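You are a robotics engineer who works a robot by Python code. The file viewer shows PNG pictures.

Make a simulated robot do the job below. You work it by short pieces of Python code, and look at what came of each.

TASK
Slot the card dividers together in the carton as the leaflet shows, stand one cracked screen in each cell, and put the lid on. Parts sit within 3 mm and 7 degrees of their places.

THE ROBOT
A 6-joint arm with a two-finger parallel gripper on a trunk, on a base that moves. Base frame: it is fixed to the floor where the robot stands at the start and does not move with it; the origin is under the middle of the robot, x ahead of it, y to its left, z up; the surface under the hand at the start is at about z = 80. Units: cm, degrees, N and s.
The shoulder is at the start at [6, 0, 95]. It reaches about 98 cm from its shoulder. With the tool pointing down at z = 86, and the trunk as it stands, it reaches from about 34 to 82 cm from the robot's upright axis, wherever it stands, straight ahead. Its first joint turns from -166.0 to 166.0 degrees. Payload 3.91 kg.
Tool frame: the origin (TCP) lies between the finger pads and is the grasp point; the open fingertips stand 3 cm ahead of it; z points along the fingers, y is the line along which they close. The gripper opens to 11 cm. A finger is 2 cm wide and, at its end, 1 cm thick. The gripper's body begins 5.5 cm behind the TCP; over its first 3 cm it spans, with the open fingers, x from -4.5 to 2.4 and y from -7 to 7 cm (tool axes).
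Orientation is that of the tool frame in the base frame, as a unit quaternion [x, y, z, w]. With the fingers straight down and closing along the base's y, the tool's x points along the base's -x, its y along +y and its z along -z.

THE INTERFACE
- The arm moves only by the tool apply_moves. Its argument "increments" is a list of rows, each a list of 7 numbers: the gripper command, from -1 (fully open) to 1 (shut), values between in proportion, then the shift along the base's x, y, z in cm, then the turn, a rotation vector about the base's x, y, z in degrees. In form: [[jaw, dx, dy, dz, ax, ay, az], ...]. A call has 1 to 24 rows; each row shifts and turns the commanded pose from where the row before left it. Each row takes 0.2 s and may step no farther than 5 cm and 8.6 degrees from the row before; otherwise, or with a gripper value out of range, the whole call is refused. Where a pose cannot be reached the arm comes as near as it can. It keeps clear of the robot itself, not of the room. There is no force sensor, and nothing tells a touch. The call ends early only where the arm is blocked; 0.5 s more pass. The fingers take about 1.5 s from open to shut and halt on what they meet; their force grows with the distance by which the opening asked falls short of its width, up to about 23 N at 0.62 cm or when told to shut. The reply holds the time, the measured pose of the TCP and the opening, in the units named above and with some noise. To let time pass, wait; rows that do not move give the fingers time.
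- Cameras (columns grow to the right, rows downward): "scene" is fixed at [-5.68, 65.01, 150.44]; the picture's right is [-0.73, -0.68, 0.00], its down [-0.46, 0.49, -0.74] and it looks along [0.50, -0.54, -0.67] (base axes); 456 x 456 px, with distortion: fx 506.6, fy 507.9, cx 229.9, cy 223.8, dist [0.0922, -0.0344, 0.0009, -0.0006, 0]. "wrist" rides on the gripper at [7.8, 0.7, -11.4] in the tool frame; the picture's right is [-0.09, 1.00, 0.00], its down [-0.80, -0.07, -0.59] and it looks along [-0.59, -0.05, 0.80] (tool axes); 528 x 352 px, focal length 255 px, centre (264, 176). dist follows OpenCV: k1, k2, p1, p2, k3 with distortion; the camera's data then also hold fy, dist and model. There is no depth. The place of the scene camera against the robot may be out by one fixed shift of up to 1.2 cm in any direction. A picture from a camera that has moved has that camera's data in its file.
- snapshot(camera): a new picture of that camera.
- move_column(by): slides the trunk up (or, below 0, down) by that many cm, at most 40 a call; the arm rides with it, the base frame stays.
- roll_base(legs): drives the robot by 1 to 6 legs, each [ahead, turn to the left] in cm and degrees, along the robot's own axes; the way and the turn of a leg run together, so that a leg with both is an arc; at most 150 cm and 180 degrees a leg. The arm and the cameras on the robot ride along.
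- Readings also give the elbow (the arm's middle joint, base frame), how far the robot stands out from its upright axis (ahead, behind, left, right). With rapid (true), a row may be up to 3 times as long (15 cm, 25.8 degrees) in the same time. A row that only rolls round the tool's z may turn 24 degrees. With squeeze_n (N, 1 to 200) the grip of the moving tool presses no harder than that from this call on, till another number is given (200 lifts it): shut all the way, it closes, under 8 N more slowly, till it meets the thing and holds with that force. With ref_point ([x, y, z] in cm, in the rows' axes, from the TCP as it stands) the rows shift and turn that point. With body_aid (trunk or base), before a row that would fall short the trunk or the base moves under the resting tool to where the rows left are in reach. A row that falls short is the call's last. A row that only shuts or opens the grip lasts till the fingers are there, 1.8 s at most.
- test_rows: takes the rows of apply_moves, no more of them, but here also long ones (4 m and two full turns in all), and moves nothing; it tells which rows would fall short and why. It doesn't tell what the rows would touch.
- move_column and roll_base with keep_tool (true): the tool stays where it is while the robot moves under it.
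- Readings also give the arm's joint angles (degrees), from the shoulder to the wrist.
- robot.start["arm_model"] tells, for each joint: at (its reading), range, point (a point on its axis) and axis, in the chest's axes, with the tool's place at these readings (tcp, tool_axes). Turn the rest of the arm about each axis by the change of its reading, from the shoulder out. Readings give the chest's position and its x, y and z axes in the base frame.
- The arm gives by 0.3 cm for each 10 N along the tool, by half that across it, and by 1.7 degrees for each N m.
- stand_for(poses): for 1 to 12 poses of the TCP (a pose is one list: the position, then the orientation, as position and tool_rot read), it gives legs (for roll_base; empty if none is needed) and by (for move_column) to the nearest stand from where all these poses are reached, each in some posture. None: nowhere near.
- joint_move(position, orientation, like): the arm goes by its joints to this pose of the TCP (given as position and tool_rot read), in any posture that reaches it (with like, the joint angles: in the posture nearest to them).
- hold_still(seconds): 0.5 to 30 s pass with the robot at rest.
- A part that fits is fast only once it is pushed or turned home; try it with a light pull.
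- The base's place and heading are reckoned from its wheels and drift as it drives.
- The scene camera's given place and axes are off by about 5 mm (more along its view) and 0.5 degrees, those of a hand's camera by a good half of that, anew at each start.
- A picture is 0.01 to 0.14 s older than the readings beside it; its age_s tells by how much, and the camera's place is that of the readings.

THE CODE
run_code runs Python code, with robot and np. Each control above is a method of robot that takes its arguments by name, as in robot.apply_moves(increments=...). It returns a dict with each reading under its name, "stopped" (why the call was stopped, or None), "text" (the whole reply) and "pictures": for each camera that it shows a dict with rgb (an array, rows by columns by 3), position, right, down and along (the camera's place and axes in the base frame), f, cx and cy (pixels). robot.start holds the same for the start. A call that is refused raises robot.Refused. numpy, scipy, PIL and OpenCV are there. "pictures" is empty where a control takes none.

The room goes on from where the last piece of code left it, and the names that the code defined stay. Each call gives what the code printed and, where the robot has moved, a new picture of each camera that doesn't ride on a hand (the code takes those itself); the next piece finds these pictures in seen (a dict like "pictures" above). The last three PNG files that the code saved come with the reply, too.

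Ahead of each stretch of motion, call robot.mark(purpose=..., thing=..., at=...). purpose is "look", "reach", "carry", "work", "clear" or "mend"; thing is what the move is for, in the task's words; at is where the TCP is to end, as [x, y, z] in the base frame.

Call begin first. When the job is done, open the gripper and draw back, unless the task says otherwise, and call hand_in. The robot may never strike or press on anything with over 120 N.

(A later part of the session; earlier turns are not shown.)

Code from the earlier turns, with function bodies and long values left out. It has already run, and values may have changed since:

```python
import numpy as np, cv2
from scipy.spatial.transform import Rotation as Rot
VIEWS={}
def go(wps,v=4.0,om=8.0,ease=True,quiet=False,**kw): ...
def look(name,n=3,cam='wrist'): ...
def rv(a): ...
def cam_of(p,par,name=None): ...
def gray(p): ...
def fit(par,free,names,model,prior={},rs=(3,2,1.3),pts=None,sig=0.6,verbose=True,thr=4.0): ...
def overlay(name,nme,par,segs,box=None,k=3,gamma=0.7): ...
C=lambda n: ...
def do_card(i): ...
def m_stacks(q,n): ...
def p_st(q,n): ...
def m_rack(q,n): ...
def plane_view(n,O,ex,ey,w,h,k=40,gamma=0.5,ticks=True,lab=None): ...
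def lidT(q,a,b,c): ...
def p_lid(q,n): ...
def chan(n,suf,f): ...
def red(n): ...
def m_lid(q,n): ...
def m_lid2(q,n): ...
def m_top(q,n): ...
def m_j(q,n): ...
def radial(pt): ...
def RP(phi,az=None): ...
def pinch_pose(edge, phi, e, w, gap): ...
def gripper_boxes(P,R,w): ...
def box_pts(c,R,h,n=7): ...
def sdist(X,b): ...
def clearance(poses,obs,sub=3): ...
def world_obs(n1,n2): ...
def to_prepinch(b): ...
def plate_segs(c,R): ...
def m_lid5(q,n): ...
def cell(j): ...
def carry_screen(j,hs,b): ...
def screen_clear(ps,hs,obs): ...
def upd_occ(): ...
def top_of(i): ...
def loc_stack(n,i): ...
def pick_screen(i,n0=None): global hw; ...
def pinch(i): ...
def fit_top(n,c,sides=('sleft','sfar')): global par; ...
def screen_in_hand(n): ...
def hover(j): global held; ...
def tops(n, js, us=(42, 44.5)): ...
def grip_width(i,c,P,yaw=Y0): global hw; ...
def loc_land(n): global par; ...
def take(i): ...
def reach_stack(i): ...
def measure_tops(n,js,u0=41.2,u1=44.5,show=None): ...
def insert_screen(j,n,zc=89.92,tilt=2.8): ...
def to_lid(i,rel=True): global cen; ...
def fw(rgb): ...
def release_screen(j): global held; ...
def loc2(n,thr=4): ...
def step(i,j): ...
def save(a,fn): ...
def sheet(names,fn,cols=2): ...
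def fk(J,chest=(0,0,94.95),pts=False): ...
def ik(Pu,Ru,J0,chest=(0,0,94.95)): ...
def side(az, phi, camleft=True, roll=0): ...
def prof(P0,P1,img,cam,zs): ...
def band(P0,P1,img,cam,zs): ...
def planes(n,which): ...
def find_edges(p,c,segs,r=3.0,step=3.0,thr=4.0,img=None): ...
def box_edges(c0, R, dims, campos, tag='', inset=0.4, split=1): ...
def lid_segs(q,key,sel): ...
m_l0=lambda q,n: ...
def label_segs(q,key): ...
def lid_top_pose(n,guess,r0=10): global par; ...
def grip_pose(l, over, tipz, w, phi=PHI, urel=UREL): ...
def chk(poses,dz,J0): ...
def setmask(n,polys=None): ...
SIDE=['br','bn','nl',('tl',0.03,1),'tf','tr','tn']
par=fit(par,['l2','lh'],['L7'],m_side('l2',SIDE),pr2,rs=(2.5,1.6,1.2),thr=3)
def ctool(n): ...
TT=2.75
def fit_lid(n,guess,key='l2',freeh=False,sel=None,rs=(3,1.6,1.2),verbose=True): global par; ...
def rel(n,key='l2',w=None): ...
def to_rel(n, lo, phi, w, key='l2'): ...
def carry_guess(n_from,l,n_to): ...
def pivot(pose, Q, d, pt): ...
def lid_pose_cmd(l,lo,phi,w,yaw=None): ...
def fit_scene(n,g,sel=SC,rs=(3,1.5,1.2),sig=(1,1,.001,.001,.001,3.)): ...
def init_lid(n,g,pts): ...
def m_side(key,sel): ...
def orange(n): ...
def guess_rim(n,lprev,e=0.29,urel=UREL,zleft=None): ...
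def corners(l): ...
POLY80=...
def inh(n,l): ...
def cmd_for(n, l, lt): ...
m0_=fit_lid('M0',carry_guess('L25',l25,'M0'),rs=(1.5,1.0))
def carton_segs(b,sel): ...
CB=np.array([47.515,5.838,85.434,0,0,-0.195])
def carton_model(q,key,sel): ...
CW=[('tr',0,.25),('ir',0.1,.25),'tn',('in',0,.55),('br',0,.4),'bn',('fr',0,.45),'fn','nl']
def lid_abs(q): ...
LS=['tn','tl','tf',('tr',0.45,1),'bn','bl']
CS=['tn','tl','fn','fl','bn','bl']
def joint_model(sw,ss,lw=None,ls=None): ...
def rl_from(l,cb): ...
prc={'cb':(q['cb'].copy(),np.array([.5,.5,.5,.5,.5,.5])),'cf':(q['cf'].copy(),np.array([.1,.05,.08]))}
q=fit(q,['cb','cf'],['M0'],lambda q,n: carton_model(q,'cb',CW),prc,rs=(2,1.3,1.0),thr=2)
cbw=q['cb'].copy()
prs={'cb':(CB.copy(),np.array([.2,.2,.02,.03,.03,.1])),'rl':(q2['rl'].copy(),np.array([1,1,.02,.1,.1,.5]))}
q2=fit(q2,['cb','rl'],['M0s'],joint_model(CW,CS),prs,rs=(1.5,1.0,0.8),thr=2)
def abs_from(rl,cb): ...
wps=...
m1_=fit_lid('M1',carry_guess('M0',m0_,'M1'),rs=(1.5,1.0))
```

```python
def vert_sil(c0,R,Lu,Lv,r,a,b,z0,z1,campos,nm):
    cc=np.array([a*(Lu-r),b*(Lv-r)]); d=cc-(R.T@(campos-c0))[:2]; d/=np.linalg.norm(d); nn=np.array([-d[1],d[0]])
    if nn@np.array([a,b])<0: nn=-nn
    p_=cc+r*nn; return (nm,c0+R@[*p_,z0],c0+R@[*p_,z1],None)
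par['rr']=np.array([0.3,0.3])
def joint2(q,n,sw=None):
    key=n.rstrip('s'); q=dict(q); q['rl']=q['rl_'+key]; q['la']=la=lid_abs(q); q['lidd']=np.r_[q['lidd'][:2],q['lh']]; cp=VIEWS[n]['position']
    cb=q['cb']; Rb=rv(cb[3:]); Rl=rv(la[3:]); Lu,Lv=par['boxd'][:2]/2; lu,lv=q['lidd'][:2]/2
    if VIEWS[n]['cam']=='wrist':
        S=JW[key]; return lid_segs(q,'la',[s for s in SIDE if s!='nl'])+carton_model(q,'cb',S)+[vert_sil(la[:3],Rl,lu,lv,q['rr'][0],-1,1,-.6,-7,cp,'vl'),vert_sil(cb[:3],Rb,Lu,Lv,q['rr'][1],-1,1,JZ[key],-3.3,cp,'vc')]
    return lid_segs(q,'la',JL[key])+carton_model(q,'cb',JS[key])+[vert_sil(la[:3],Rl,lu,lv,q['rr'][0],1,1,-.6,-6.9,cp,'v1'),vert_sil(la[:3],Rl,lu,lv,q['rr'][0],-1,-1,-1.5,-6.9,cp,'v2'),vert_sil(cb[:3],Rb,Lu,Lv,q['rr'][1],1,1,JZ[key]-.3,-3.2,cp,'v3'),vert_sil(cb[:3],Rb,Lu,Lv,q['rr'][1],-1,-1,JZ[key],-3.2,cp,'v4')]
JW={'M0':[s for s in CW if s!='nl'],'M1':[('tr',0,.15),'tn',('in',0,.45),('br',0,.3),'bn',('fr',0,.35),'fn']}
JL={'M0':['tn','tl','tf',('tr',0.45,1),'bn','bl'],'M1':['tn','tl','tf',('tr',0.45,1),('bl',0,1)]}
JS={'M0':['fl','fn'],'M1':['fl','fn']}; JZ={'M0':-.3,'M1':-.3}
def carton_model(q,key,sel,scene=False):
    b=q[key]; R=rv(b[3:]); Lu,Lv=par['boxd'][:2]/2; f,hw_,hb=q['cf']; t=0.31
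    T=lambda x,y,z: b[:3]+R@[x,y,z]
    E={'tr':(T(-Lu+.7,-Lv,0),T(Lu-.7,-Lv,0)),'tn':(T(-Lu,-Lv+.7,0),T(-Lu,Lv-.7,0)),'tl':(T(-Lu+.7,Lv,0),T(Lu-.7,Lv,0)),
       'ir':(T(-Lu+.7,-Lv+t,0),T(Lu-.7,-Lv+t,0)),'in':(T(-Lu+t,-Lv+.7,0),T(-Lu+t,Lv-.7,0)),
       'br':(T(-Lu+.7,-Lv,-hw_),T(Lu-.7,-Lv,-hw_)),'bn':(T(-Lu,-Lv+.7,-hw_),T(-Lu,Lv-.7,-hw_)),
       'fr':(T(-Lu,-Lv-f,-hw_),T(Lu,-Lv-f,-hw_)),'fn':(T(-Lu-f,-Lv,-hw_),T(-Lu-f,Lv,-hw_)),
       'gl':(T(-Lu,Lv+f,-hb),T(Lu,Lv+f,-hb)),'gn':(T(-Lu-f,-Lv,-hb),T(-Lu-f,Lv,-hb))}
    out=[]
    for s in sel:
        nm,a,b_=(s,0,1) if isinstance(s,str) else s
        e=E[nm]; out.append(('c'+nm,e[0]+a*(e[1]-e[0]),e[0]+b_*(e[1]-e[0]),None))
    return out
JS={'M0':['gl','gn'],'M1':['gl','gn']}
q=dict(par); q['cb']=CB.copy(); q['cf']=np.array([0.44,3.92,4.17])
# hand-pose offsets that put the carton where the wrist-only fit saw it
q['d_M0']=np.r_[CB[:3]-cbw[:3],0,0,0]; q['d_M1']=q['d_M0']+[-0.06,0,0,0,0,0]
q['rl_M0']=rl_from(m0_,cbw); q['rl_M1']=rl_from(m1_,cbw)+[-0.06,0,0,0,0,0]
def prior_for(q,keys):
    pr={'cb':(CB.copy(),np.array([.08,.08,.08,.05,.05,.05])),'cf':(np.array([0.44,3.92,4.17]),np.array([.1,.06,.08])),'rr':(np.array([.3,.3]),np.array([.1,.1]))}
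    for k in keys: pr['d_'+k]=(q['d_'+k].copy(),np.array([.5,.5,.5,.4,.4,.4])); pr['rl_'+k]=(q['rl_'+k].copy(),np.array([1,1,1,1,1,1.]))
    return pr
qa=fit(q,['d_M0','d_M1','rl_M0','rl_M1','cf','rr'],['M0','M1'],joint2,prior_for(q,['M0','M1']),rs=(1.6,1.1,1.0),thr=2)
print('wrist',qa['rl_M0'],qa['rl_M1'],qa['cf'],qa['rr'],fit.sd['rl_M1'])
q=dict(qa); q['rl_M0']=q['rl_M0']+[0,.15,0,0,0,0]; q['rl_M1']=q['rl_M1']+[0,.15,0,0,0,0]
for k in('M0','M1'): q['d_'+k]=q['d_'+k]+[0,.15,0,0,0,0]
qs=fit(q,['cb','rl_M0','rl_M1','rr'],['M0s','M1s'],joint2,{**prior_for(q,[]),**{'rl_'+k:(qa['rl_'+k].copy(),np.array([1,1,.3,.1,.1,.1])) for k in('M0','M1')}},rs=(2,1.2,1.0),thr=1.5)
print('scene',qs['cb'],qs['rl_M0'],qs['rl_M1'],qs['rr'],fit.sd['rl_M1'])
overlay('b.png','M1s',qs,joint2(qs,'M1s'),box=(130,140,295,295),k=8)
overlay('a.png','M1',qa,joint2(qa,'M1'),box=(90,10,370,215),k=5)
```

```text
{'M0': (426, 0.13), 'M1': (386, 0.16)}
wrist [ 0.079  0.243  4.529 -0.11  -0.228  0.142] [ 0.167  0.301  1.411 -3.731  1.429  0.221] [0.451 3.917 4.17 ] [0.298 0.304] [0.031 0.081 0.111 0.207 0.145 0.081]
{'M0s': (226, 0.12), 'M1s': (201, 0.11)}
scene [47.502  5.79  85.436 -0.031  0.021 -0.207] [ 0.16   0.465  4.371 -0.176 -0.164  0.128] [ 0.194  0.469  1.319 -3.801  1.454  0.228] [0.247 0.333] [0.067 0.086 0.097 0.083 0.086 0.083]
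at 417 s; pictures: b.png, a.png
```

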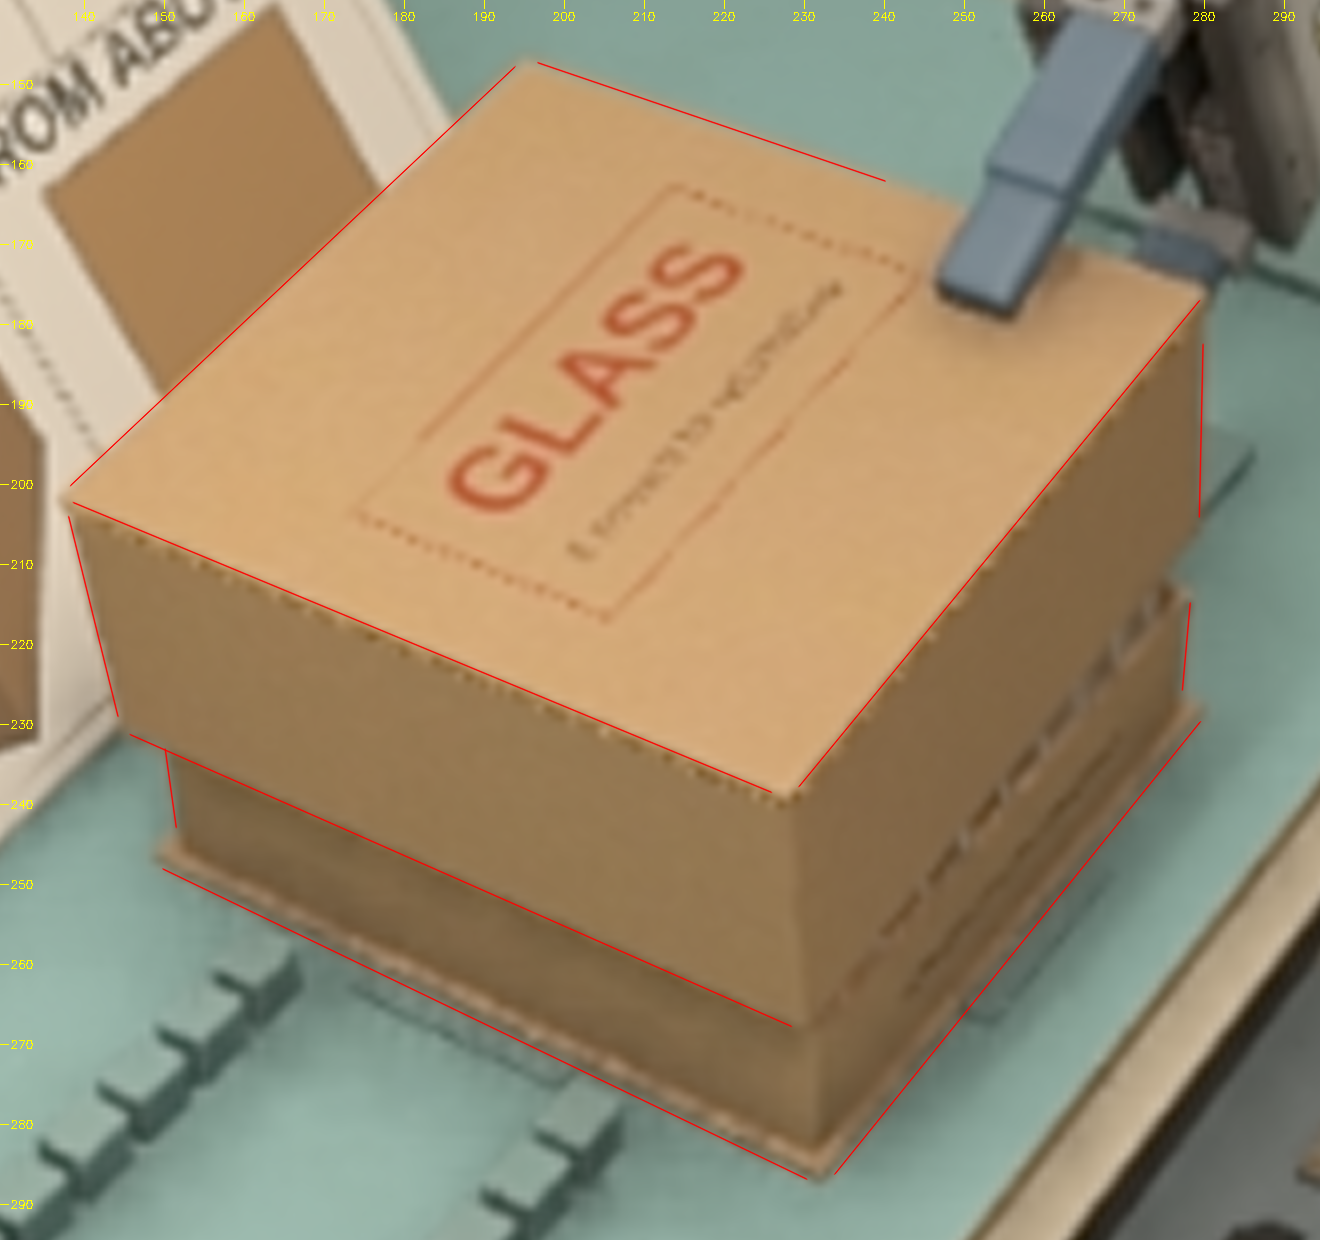

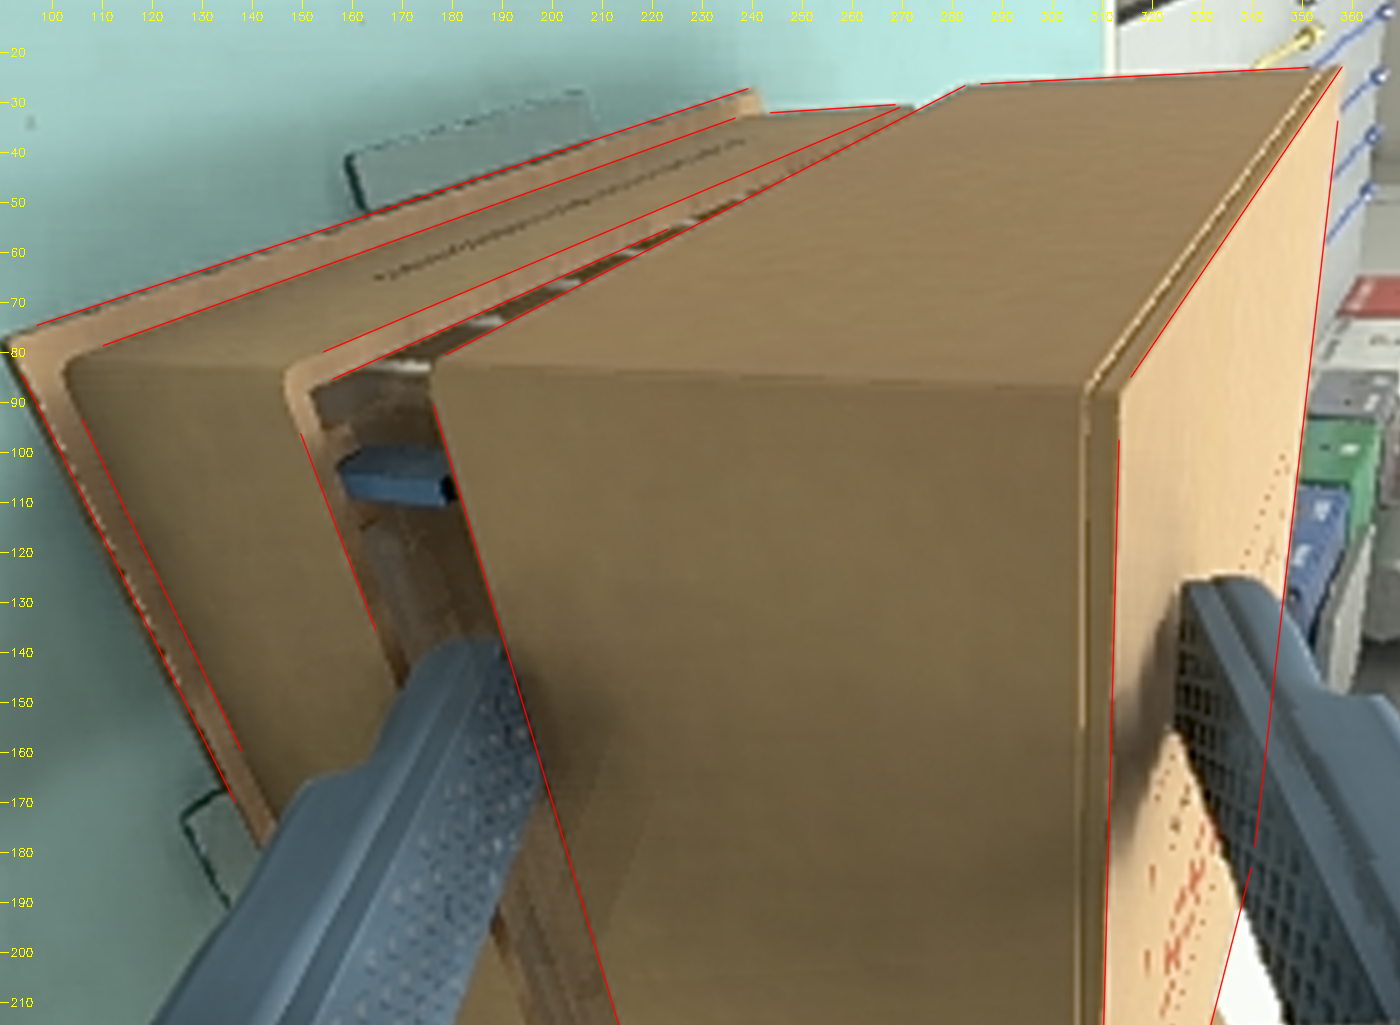

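```python
q=dict(qa); q['cb']=qs['cb'].copy()
QJ=fit(q,['cb','d_M0','d_M1','rl_M0','rl_M1','cf','rr'],['M0','M1','M0s','M1s'],joint2,prior_for(q,['M0','M1']),rs=(1.5,1.1,1.0),thr=1.8)
print('joint',QJ['cb'],QJ['rl_M0'],QJ['rl_M1'],QJ['cf'],QJ['rr'],fit.sd['rl_M1'])
def rim_corners(rl):
    R=rv(rl[3:]); return {nm:np.round(rl[:3]+R@[a*9.115,b*8.706,0]-[a*9.115,b*8.706,0],2) for nm,a,b in(('NR',-1,-1),('FR',1,-1),('FL',1,1),('NL',-1,1))}
def cmd_rl(key,rl_t,Q=None):
    Q=Q or QJ; n=key; P,R=cam_of(VIEWS[n],Q,n)['tool']; cm=VIEWS[n]['cmd']
    l=abs_from(Q['rl_'+key],Q['cb']); lt=abs_from(rl_t,Q['cb']); dR=rv(lt[3:])@rv(l[3:]).T
    return cm['p']+(lt[:3]+dR@(P-l[:3])-P),dR@cm['R'],7.0
print(rim_corners(QJ['rl_M1']))
go([cmd_rl('M1',[0.12,0.24,1.0,-3.9,1.5,0.05])+(0.2,),cmd_rl('M1',[0.10,0.2,0.52,-3.9,1.5,0.05])+(0.2,)],om=0.5)
def measure(key,prev,rl_guess,jw=None,jl=None,jz=-.9,show=True):
    global QJ
    look(key,5); look(key+'s',7,'scene'); setmask(key,POLY80); gray(VIEWS[key+'s'])
    JW[key]=jw or JW[prev]; JL[key]=jl or JL[prev]; JS[key]=JS[prev]; JZ[key]=jz
    q=dict(QJ); q['d_'+key]=q['d_'+prev].copy()
    P0,R0=cam_of(VIEWS[prev],q,prev)['tool']; P1,R1=cam_of(VIEWS[key],q,key)['tool']; dR=R1@R0.T; l=abs_from(q['rl_'+prev],q['cb'])
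    q['rl_'+key]=rl_from(np.r_[P1+dR@(l[:3]-P0),Rot.from_matrix(dR@rv(l[3:])).as_rotvec(degrees=True)],q['cb']); print('by readings',q['rl_'+key])
    QJ=q; refit(key,prev,show)
def refit(key,prev,show=True,rs=(2.2,1.3,1.0)):
    global QJ
    q=dict(QJ); pr={'d_'+key:(q['d_'+prev].copy(),np.array([.1,.06,.06,.15,.15,.15])),'rl_'+key:(q['rl_'+key].copy(),np.ones(6))}
    QJ=fit(q,['d_'+key,'rl_'+key],[key,key+'s'],joint2,pr,rs=rs,thr=1.8); r=QJ['rl_'+key]
    P,R=cam_of(VIEWS[key],QJ,key)['tool']; l=abs_from(r,QJ['cb']); Rl=rv(l[3:]); w=VIEWS[key]['width']
    lo=Rl.T@(P+R@[0,-w/2,TT]-l[:3])+[0,par['lidd'][1]/2,7.28]; Qr=Rl.T@R; phi=np.degrees(np.arcsin(-Qr[2,2]))
    cm=VIEWS[key]['cmd']; P_,R_=C(key)['tool']
    print(key,'rl',r,'\n',rim_corners(r),'\n tip',np.round(lo,3),'phi',round(phi,2),np.round(Rot.from_matrix(Qr@side(90,phi).T).as_rotvec(degrees=True),2),'w',w,'\n true-cmd',P-cm['p'],Rot.from_matrix(R@cm['R'].T).as_rotvec(degrees=True),'d',QJ['d_'+key])
    if show:
        overlay('b.png',key+'s',QJ,joint2(QJ,key+'s'),box=(130,140,295,295),k=7); overlay('a.png',key,QJ,joint2(QJ,key),box=(95,10,370,215),k=5)
P,R=cam_of(VIEWS['M1'],QJ,'M1')['tool']; cm=VIEWS['M1']['cmd']; print('M1 true-cmd',P-cm['p'],Rot.from_matrix(R@cm['R'].T).as_rotvec(degrees=True),QJ['d_M1'])
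measure('M2','M1',None,jw=[('tr',0,.15),('tn',0,.6),('br',0,.3),'bn',('fr',0,.35),'fn'],jz=-1.0)
```

```text
{'M0': (433, 0.13), 'M1': (390, 0.15), 'M0s': (226, 0.12), 'M1s': (201, 0.11)}
joint [47.498  5.832 85.492 -0.015  0.014 -0.21 ] [ 0.153  0.391  4.303 -0.307 -0.037  0.099] [ 0.207  0.404  1.251 -3.896  1.494  0.2  ] [0.443 3.899 4.193] [0.243 0.392] [0.011 0.026 0.028 0.112 0.088 0.065]
{'NR': array([0.25, 0.4 , 2.08]), 'FR': array([0.24, 0.45, 1.6 ]), 'FL': array([0.17, 0.41, 0.42]), 'NL': array([0.17, 0.36, 0.9 ])}
t 418.9 at [42.591 -3.821 91.12 ] err [0.283 0.298 0.183] rot err [ 0.25  -0.185  0.152] w 7.88 J [18.9, 36.3, 0.0, 124.9, 54.3, 74.3, -71.8]
M1 true-cmd [0.169 0.656 0.512] [ 0.136  0.015 -0.112] [-0.013  0.269  0.21  -0.148  0.145 -0.055]
by readings [ 0.207  0.142  0.455 -3.976  1.466  0.144]
{'M2': (342, 0.19), 'M2s': (198, 0.11)}
M2 rl [ 0.111  0.132  0.467 -3.961  1.482  0.128] 
 {'NR': array([0.14, 0.14, 1.3 ]), 'FR': array([0.14, 0.17, 0.83]), 'FL': array([ 0.08,  0.12, -0.37]), 'NL': array([0.09, 0.1 , 0.1 ])} 
 tip [-5.172  0.259 -0.049] phi 22.08 [-0.   -0.19 -0.79] w 7.88 
 true-cmd [0.218 0.601 0.463] [ 0.077 -0.051  0.034] d [-0.082  0.275  0.216 -0.134  0.11  -0.005]
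at 419 s; pictures: scene, b.png, a.png
```

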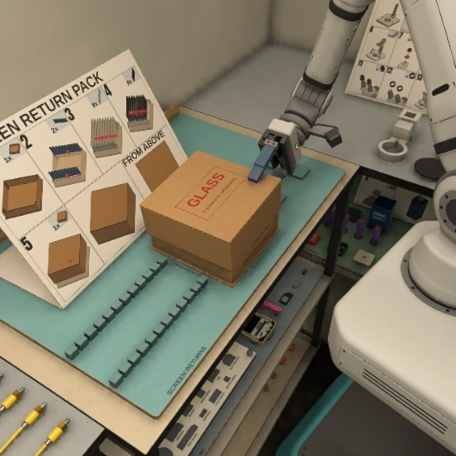

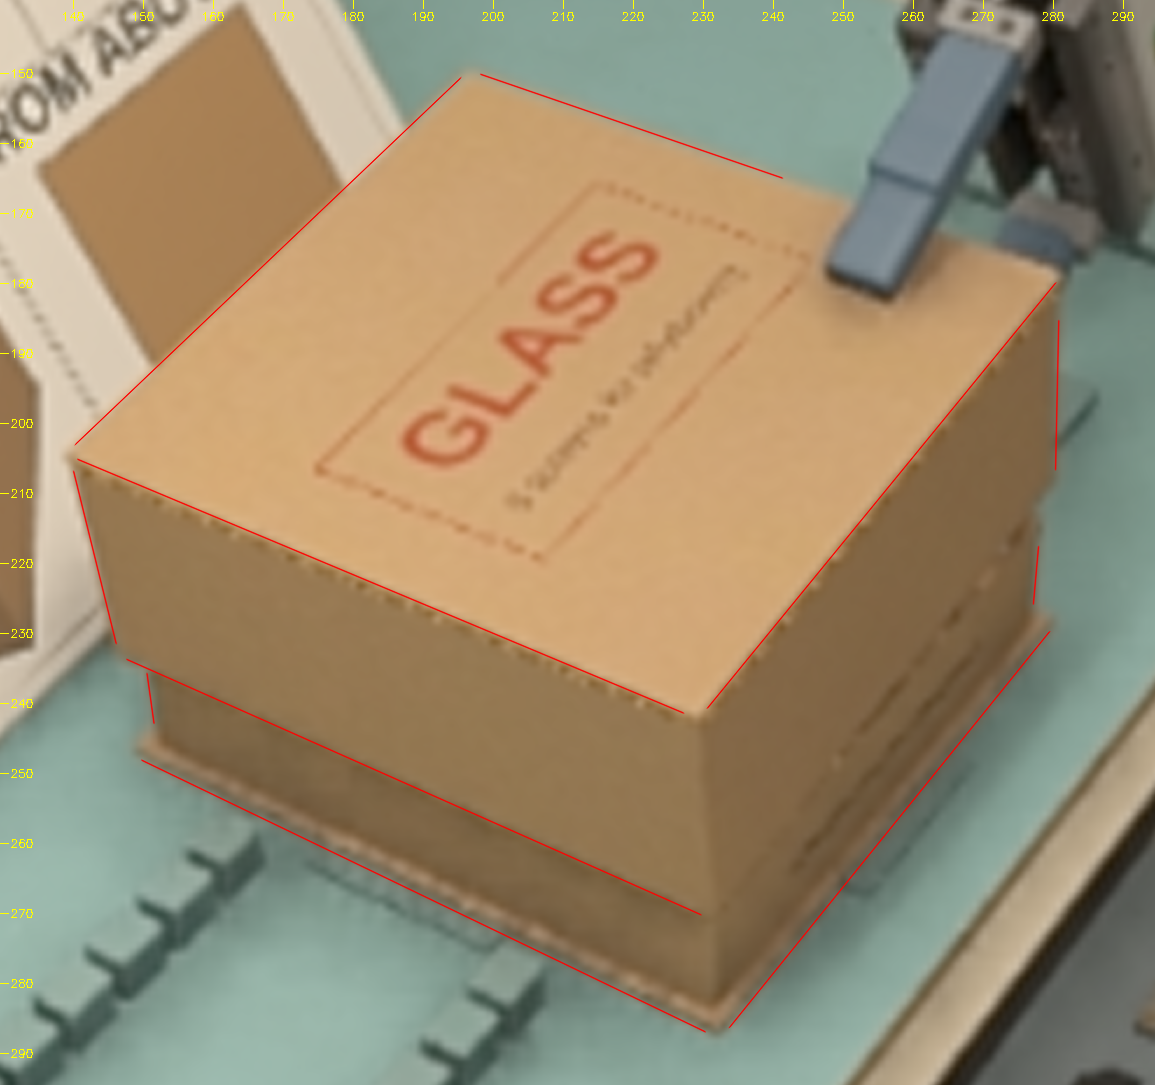

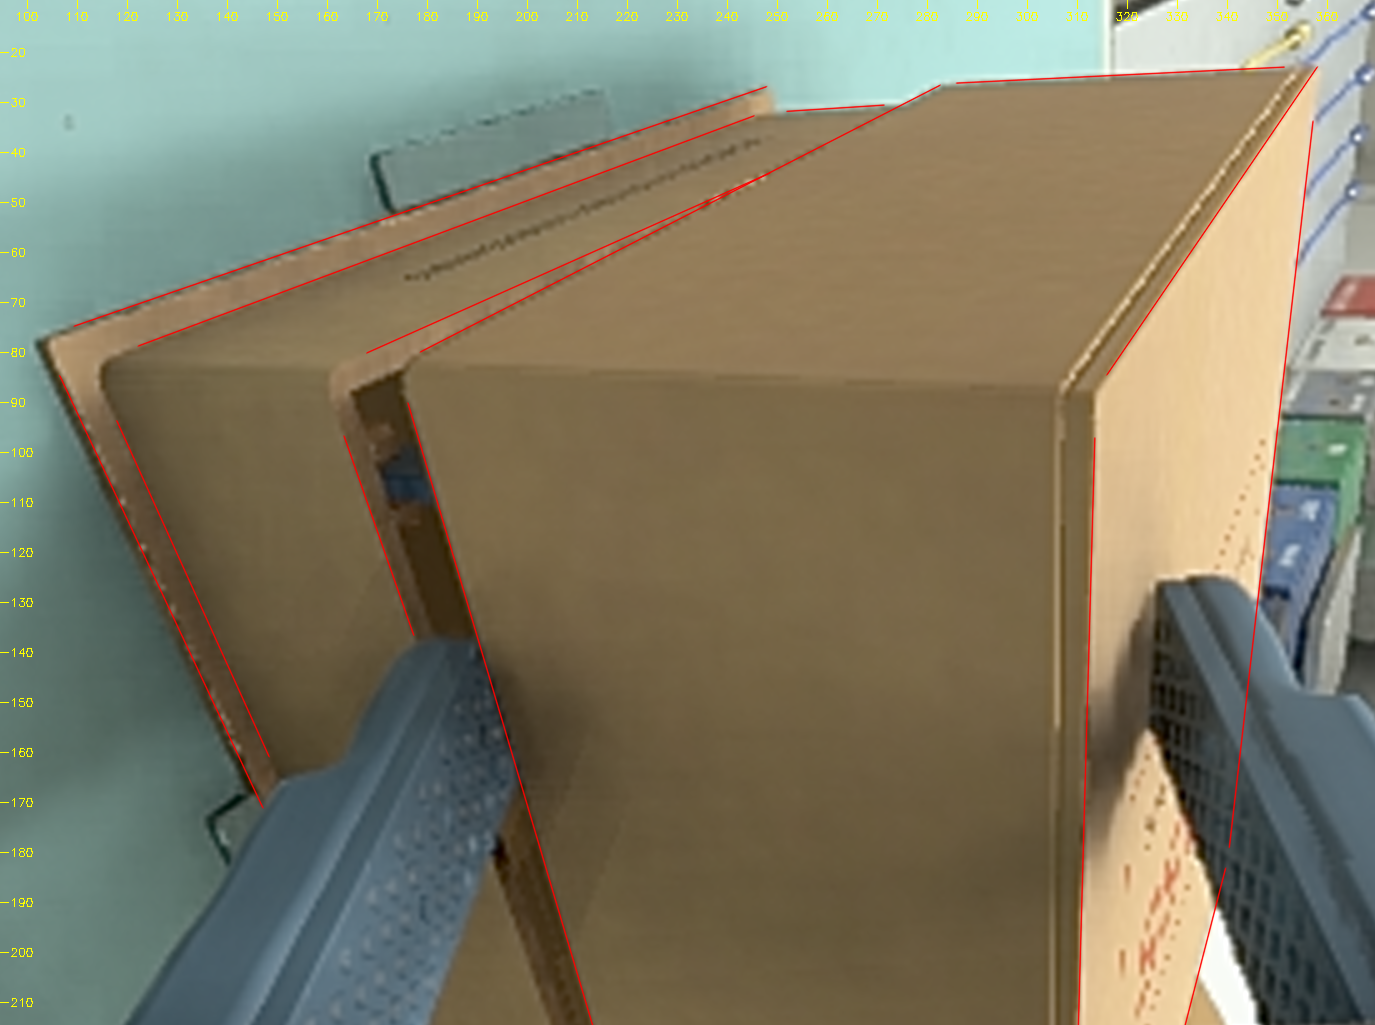

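```python
go([cmd_rl('M2',[-0.03,-0.08,0.47,-3.96,1.48,0.05])+(0.1,)],om=0.5)
measure('M3','M2',None,jz=-1.0,show=False)
```

```text
t 419.7 at [42.391 -3.853 91.24 ] err [0.239 0.471 0.301] rot err [ 0.305 -0.221  0.08 ] w 7.88 J [19.1, 36.3, 0.0, 125.1, 54.1, 74.3, -72.0]
by readings [-0.099  0.063  0.48  -3.902  1.506  0.08 ]
{'M3': (338, 0.19), 'M3s': (198, 0.15)}
M3 rl [-0.085  0.015  0.422 -3.921  1.572  0.096] 
 {'NR': array([-0.06,  0.03,  1.27]), 'FR': array([-0.07,  0.04,  0.77]), 'FL': array([-0.11,  0.  , -0.42]), 'NL': array([-0.1 , -0.01,  0.08])} 
 tip [-5.163  0.261 -0.051] phi 22.07 [-0.   -0.19 -0.77] w 7.88 
 true-cmd [0.188 0.69  0.415] [0.127 0.04  0.096] d [-0.051  0.229  0.165 -0.141  0.174  0.029]
at 420 s; pictures: scene
```

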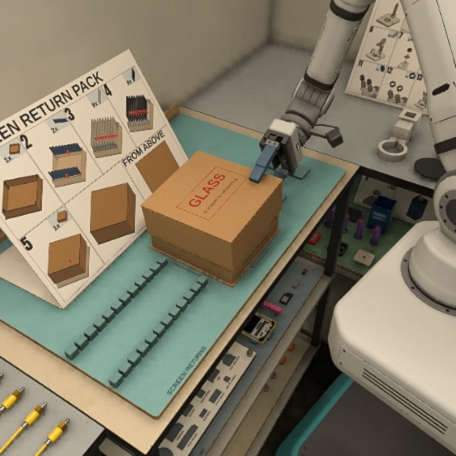

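```python
go([cmd_rl('M3',[-0.07,-0.04,-0.1,-3.1,1.35,0.05])+(0.12,)],om=0.3)
measure('M4','M3',None,jw=[('tr',0,.12),('tn',0,.2),('br',0,.3),'bn',('fr',0,.35),'fn'],jz=-1.5)
```

```text
t 421.2 at [42.284 -4.138 90.6  ] err [0.146 0.313 0.339] rot err [ 0.415  0.028 -0.076] w 7.88 J [19.7, 37.6, 0.0, 125.0, 54.4, 74.6, -73.4]
by readings [-0.207 -0.163  0.015 -2.991  1.455 -0.107]
{'M4': (307, 0.21), 'M4s': (196, 0.17)}
M4 rl [-0.103 -0.112  0.04  -3.08   1.219  0.031] 
 {'NR': array([-0.09, -0.1 ,  0.7 ]), 'FR': array([-0.1 , -0.1 ,  0.31]), 'FL': array([-0.11, -0.12, -0.62]), 'NL': array([-0.11, -0.12, -0.23])} 
 tip [-5.224  0.26  -0.05 ] phi 22.04 [-0.   -0.1  -0.95] w 7.88 
 true-cmd [0.083 0.615 0.542] [ 0.171 -0.014 -0.098] d [-0.001  0.271  0.186 -0.204  0.022 -0.005]
at 421 s; pictures: scene, b.png, a.png
```

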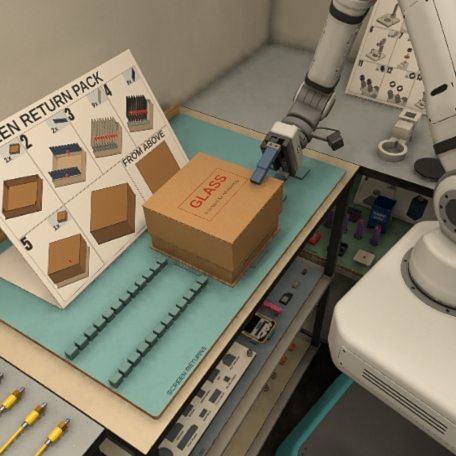

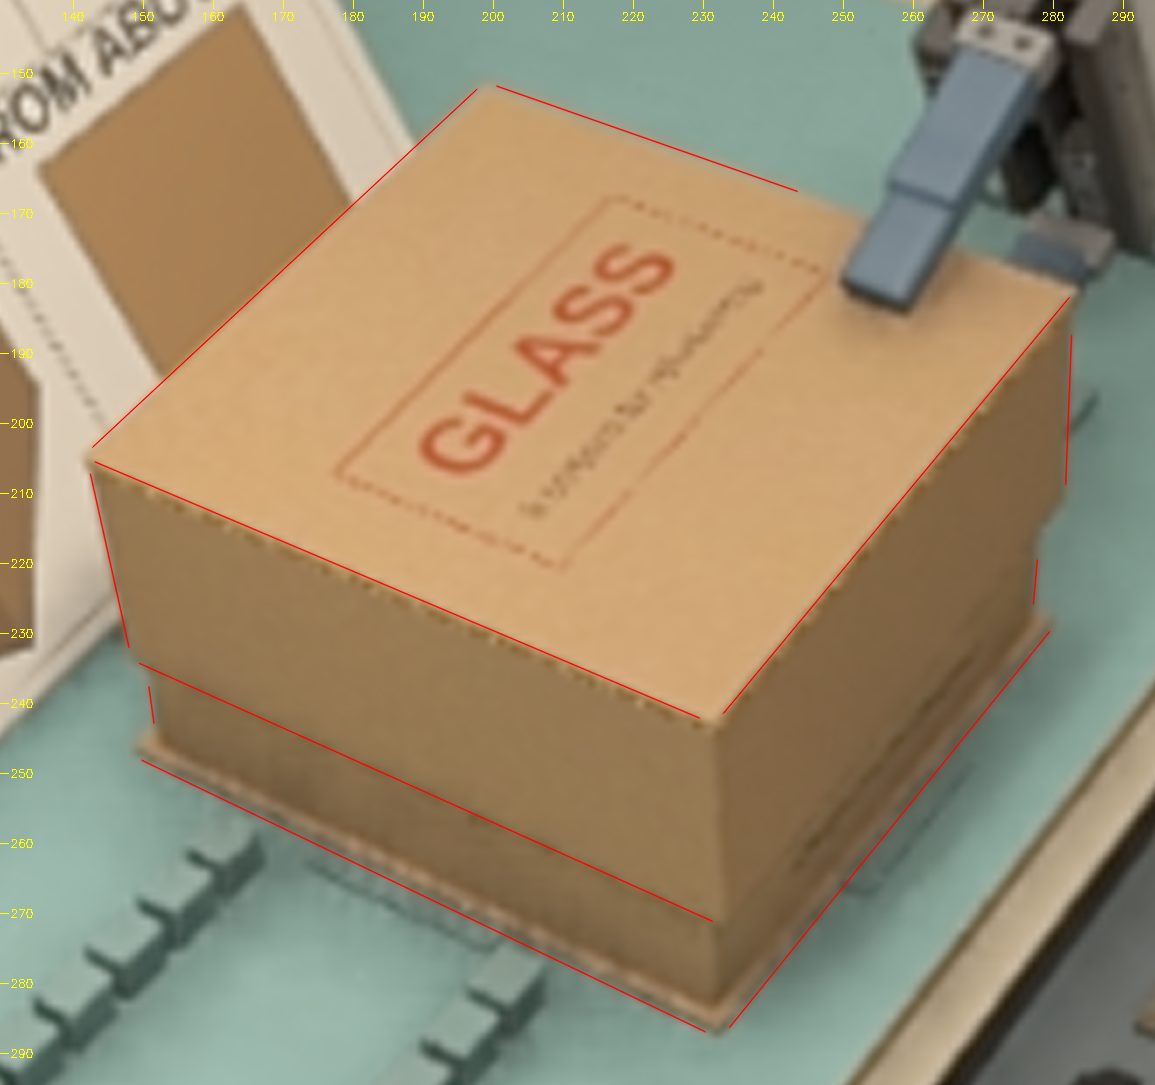

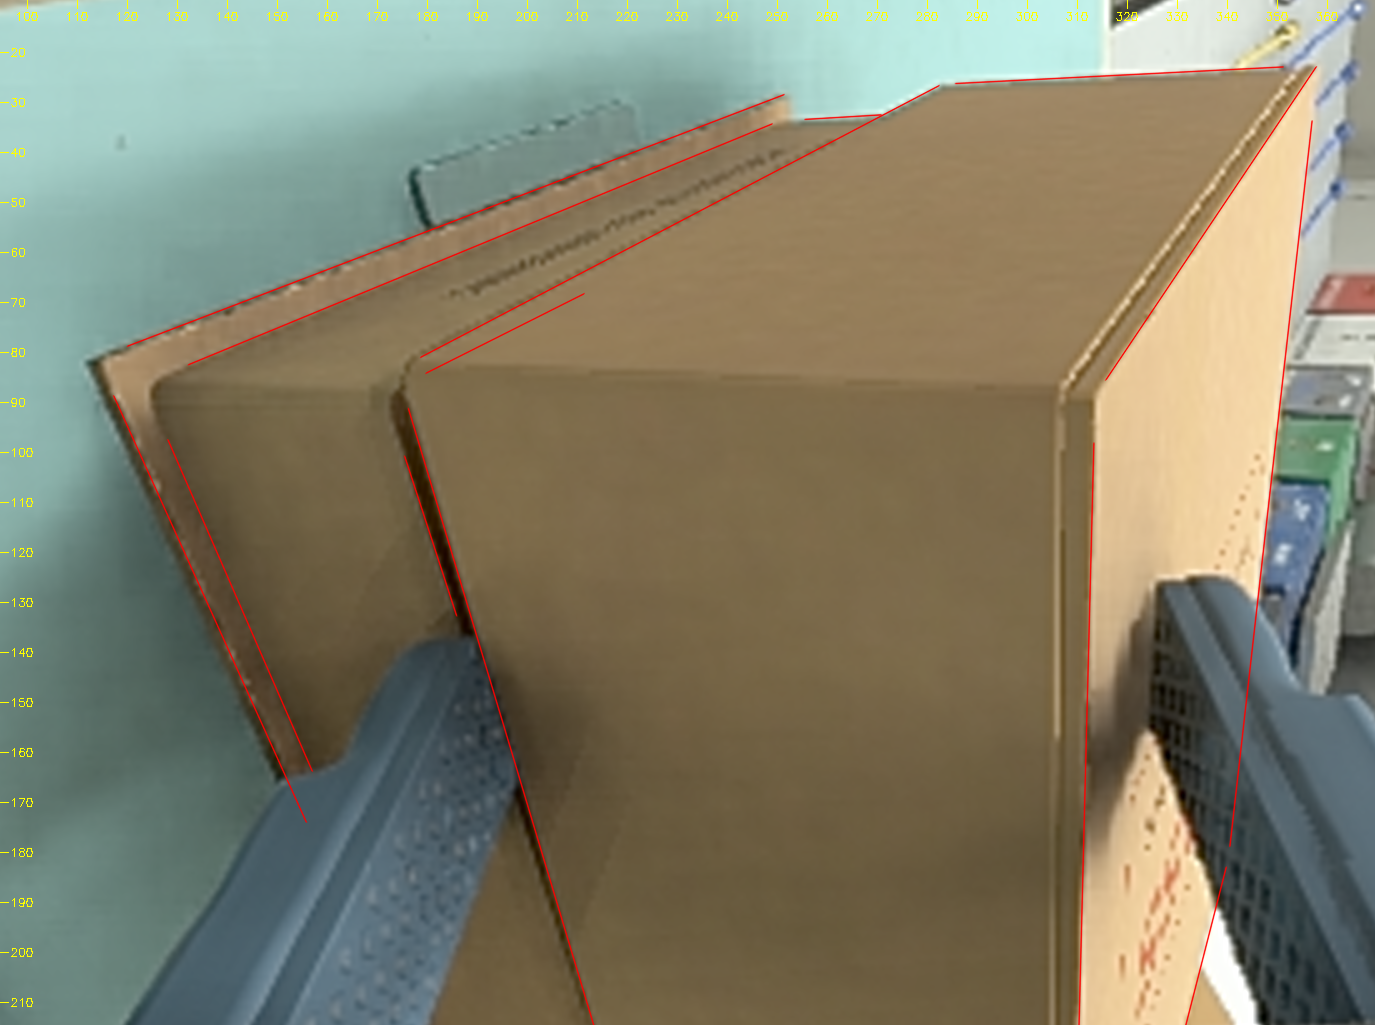

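```python
go([cmd_rl('M4',[-0.07,-0.09,-0.45,-2.2,0.9,0.03])+(0.15,),cmd_rl('M4',[-0.04,-0.05,-0.9,-1.3,0.5,0.0])+(0.15,)],om=0.35)
measure('M5','M4',None,jw=[('br',0,.25),('bn',0,1),('fr',0,.3),'fn'],jl=['tn','tl','tf',('tr',0.45,1),('bl',0,1)],jz=-2.2)
```

```text
t 423.4 at [42.239 -4.058 89.29 ] err [0.108 0.487 0.334] rot err [-0.09   0.077  0.143] w 7.88 J [20.0, 40.2, 0.0, 124.4, 55.1, 74.8, -75.7]
by readings [-0.03   0.028 -0.989 -1.707  0.614  0.097]
{'M5': (279, 0.19), 'M5s': (194, 0.14)}
M5 rl [-0.029  0.01  -0.969 -1.616  0.606  0.008] 
 {'NR': array([-0.03,  0.01, -0.63]), 'FR': array([-0.03,  0.01, -0.82]), 'FL': array([-0.03,  0.01, -1.31]), 'NL': array([-0.03,  0.01, -1.12])} 
 tip [-5.226  0.218 -0.042] phi 22.07 [-0.   -0.11 -0.95] w 7.88 
 true-cmd [0.102 0.661 0.545] [-0.166  0.086 -0.091] d [-0.018  0.213  0.2   -0.136  0.002 -0.097]
at 423 s; pictures: scene, b.png, a.png
```

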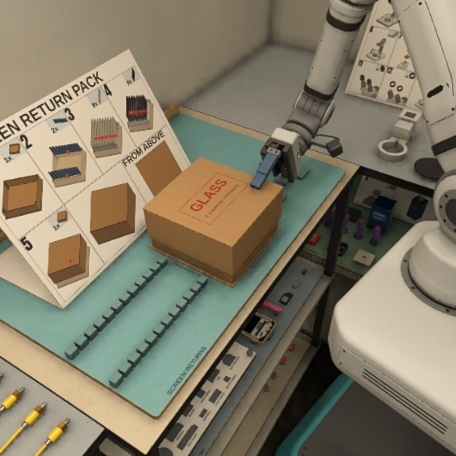

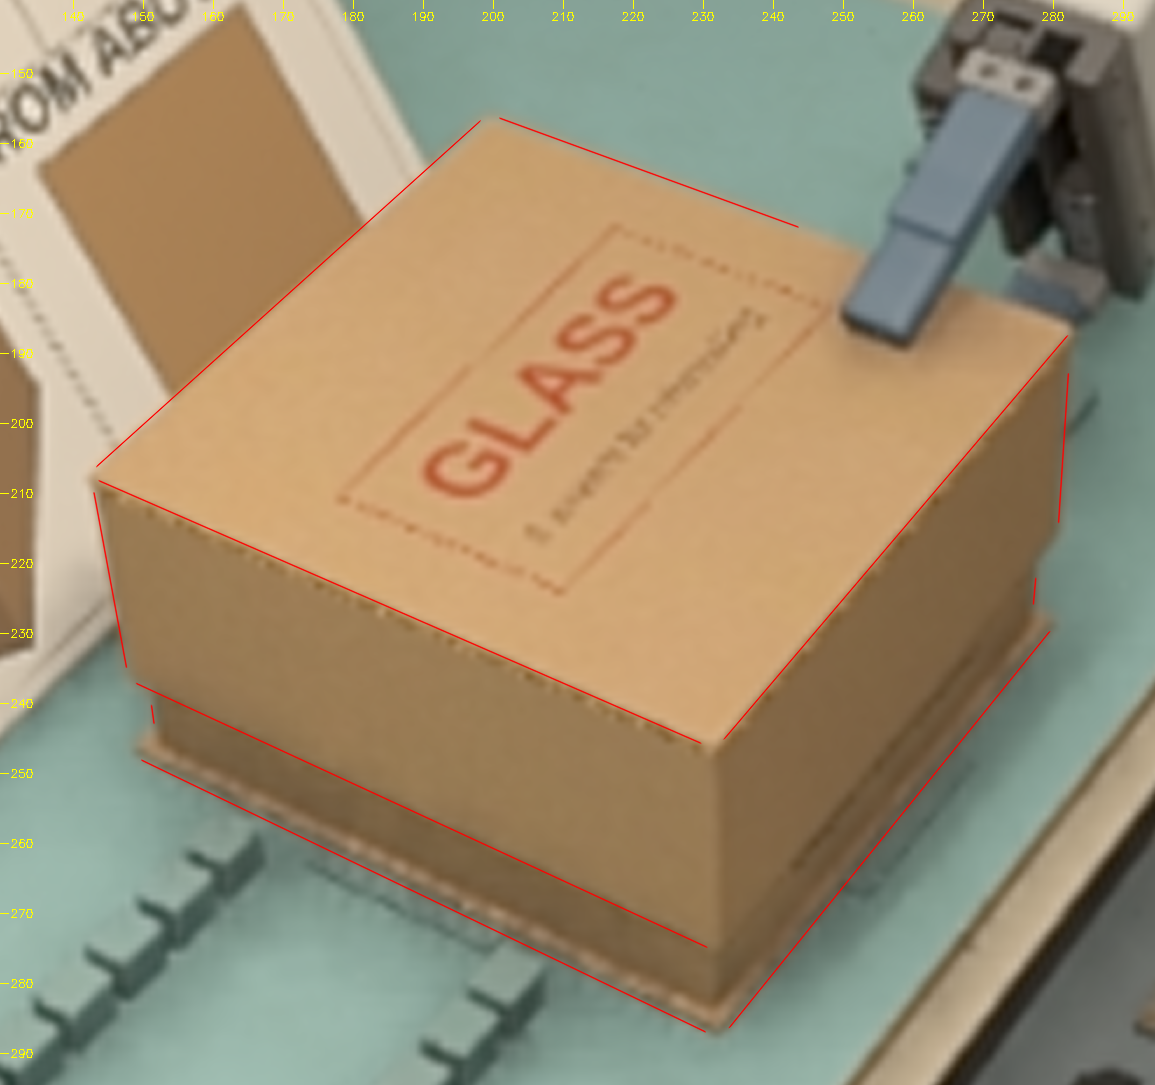

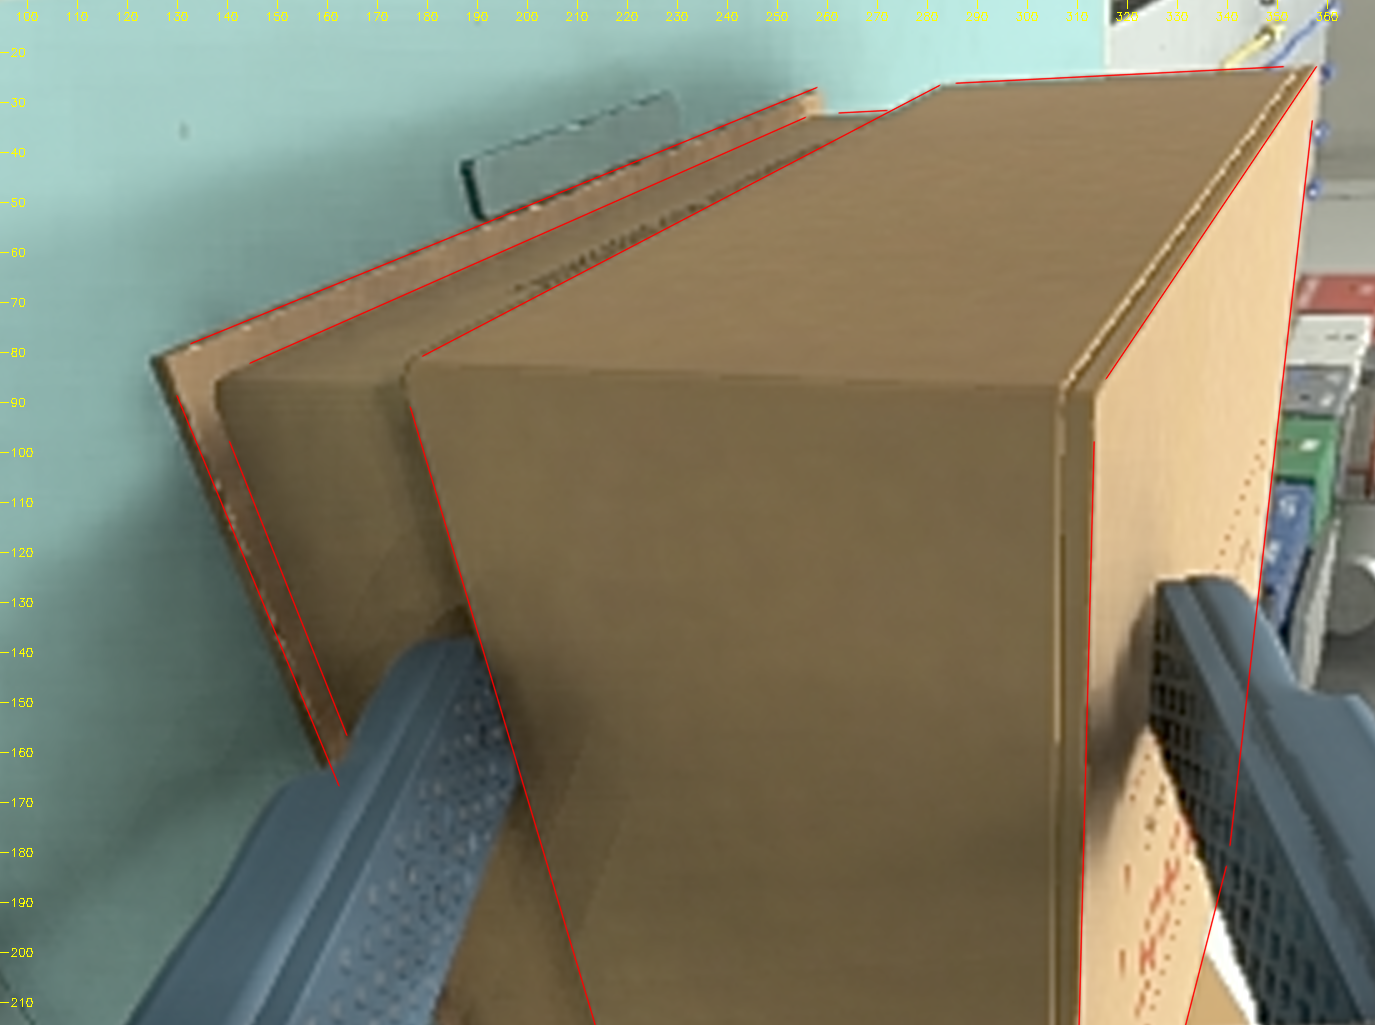

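```python
go([cmd_rl('M5',[-0.01,-0.02,-1.8,-0.4,0.1,0.0])+(0.3,),cmd_rl('M5',[0.0,-0.03,-2.68,0.1,0.0,0.0])+(0.3,)],om=0.5)
def joint2(q,n,sw=None):
    key=n.rstrip('s'); q=dict(q); q['rl']=q['rl_'+key]; q['la']=la=lid_abs(q); q['lidd']=np.r_[q['lidd'][:2],q['lh']]; cp=VIEWS[n]['position']
    cb=q['cb']; Rb=rv(cb[3:]); Rl=rv(la[3:]); lu,lv=q['lidd'][:2]/2
    if VIEWS[n]['cam']=='wrist':
        return lid_segs(q,'la',[s for s in SIDE if s!='nl'])+carton_model(q,'cb',JW[key])+[vert_sil(la[:3],Rl,lu,lv,q['rr'][0],-1,1,-.6,-7,cp,'vl')]
    return lid_segs(q,'la',JL[key])+carton_model(q,'cb',JS[key])+[vert_sil(la[:3],Rl,lu,lv,q['rr'][0],1,1,-.6,-6.9,cp,'v1'),vert_sil(la[:3],Rl,lu,lv,q['rr'][0],-1,-1,-1.5,-6.9,cp,'v2')]
measure('M6','M5',None,jw=[('br',0,.2),('bn',0,.5),('fr',0,.25),'fn'])
```

```text
t 425.7 at [42.147 -4.213 87.23 ] err [0.041 0.515 0.335] rot err [ 0.344 -0.148  0.026] w 7.88 J [20.7, 44.2, 0.0, 123.4, 55.9, 75.1, -79.4]
by readings [-0.084  0.056 -2.625  0.463 -0.169 -0.001]
{'M6': (244, 0.23), 'M6s': (189, 0.13)}
M6 rl [-0.076 -0.02  -2.672  0.396  0.143 -0.257] 
 {'NR': array([-0.11,  0.02, -2.71]), 'FR': array([-0.11, -0.06, -2.76]), 'FL': array([-0.04, -0.06, -2.64]), 'NL': array([-0.04,  0.02, -2.59])} 
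 tip [-5.138  0.249 -0.053] phi 22.03 [-0.   -0.25 -0.72] w 7.88 
 true-cmd [0.076 0.698 0.504] [ 0.167  0.097 -0.117] d [ 0.053  0.193  0.181 -0.167  0.182 -0.122]
at 426 s; pictures: scene, b.png, a.png
```

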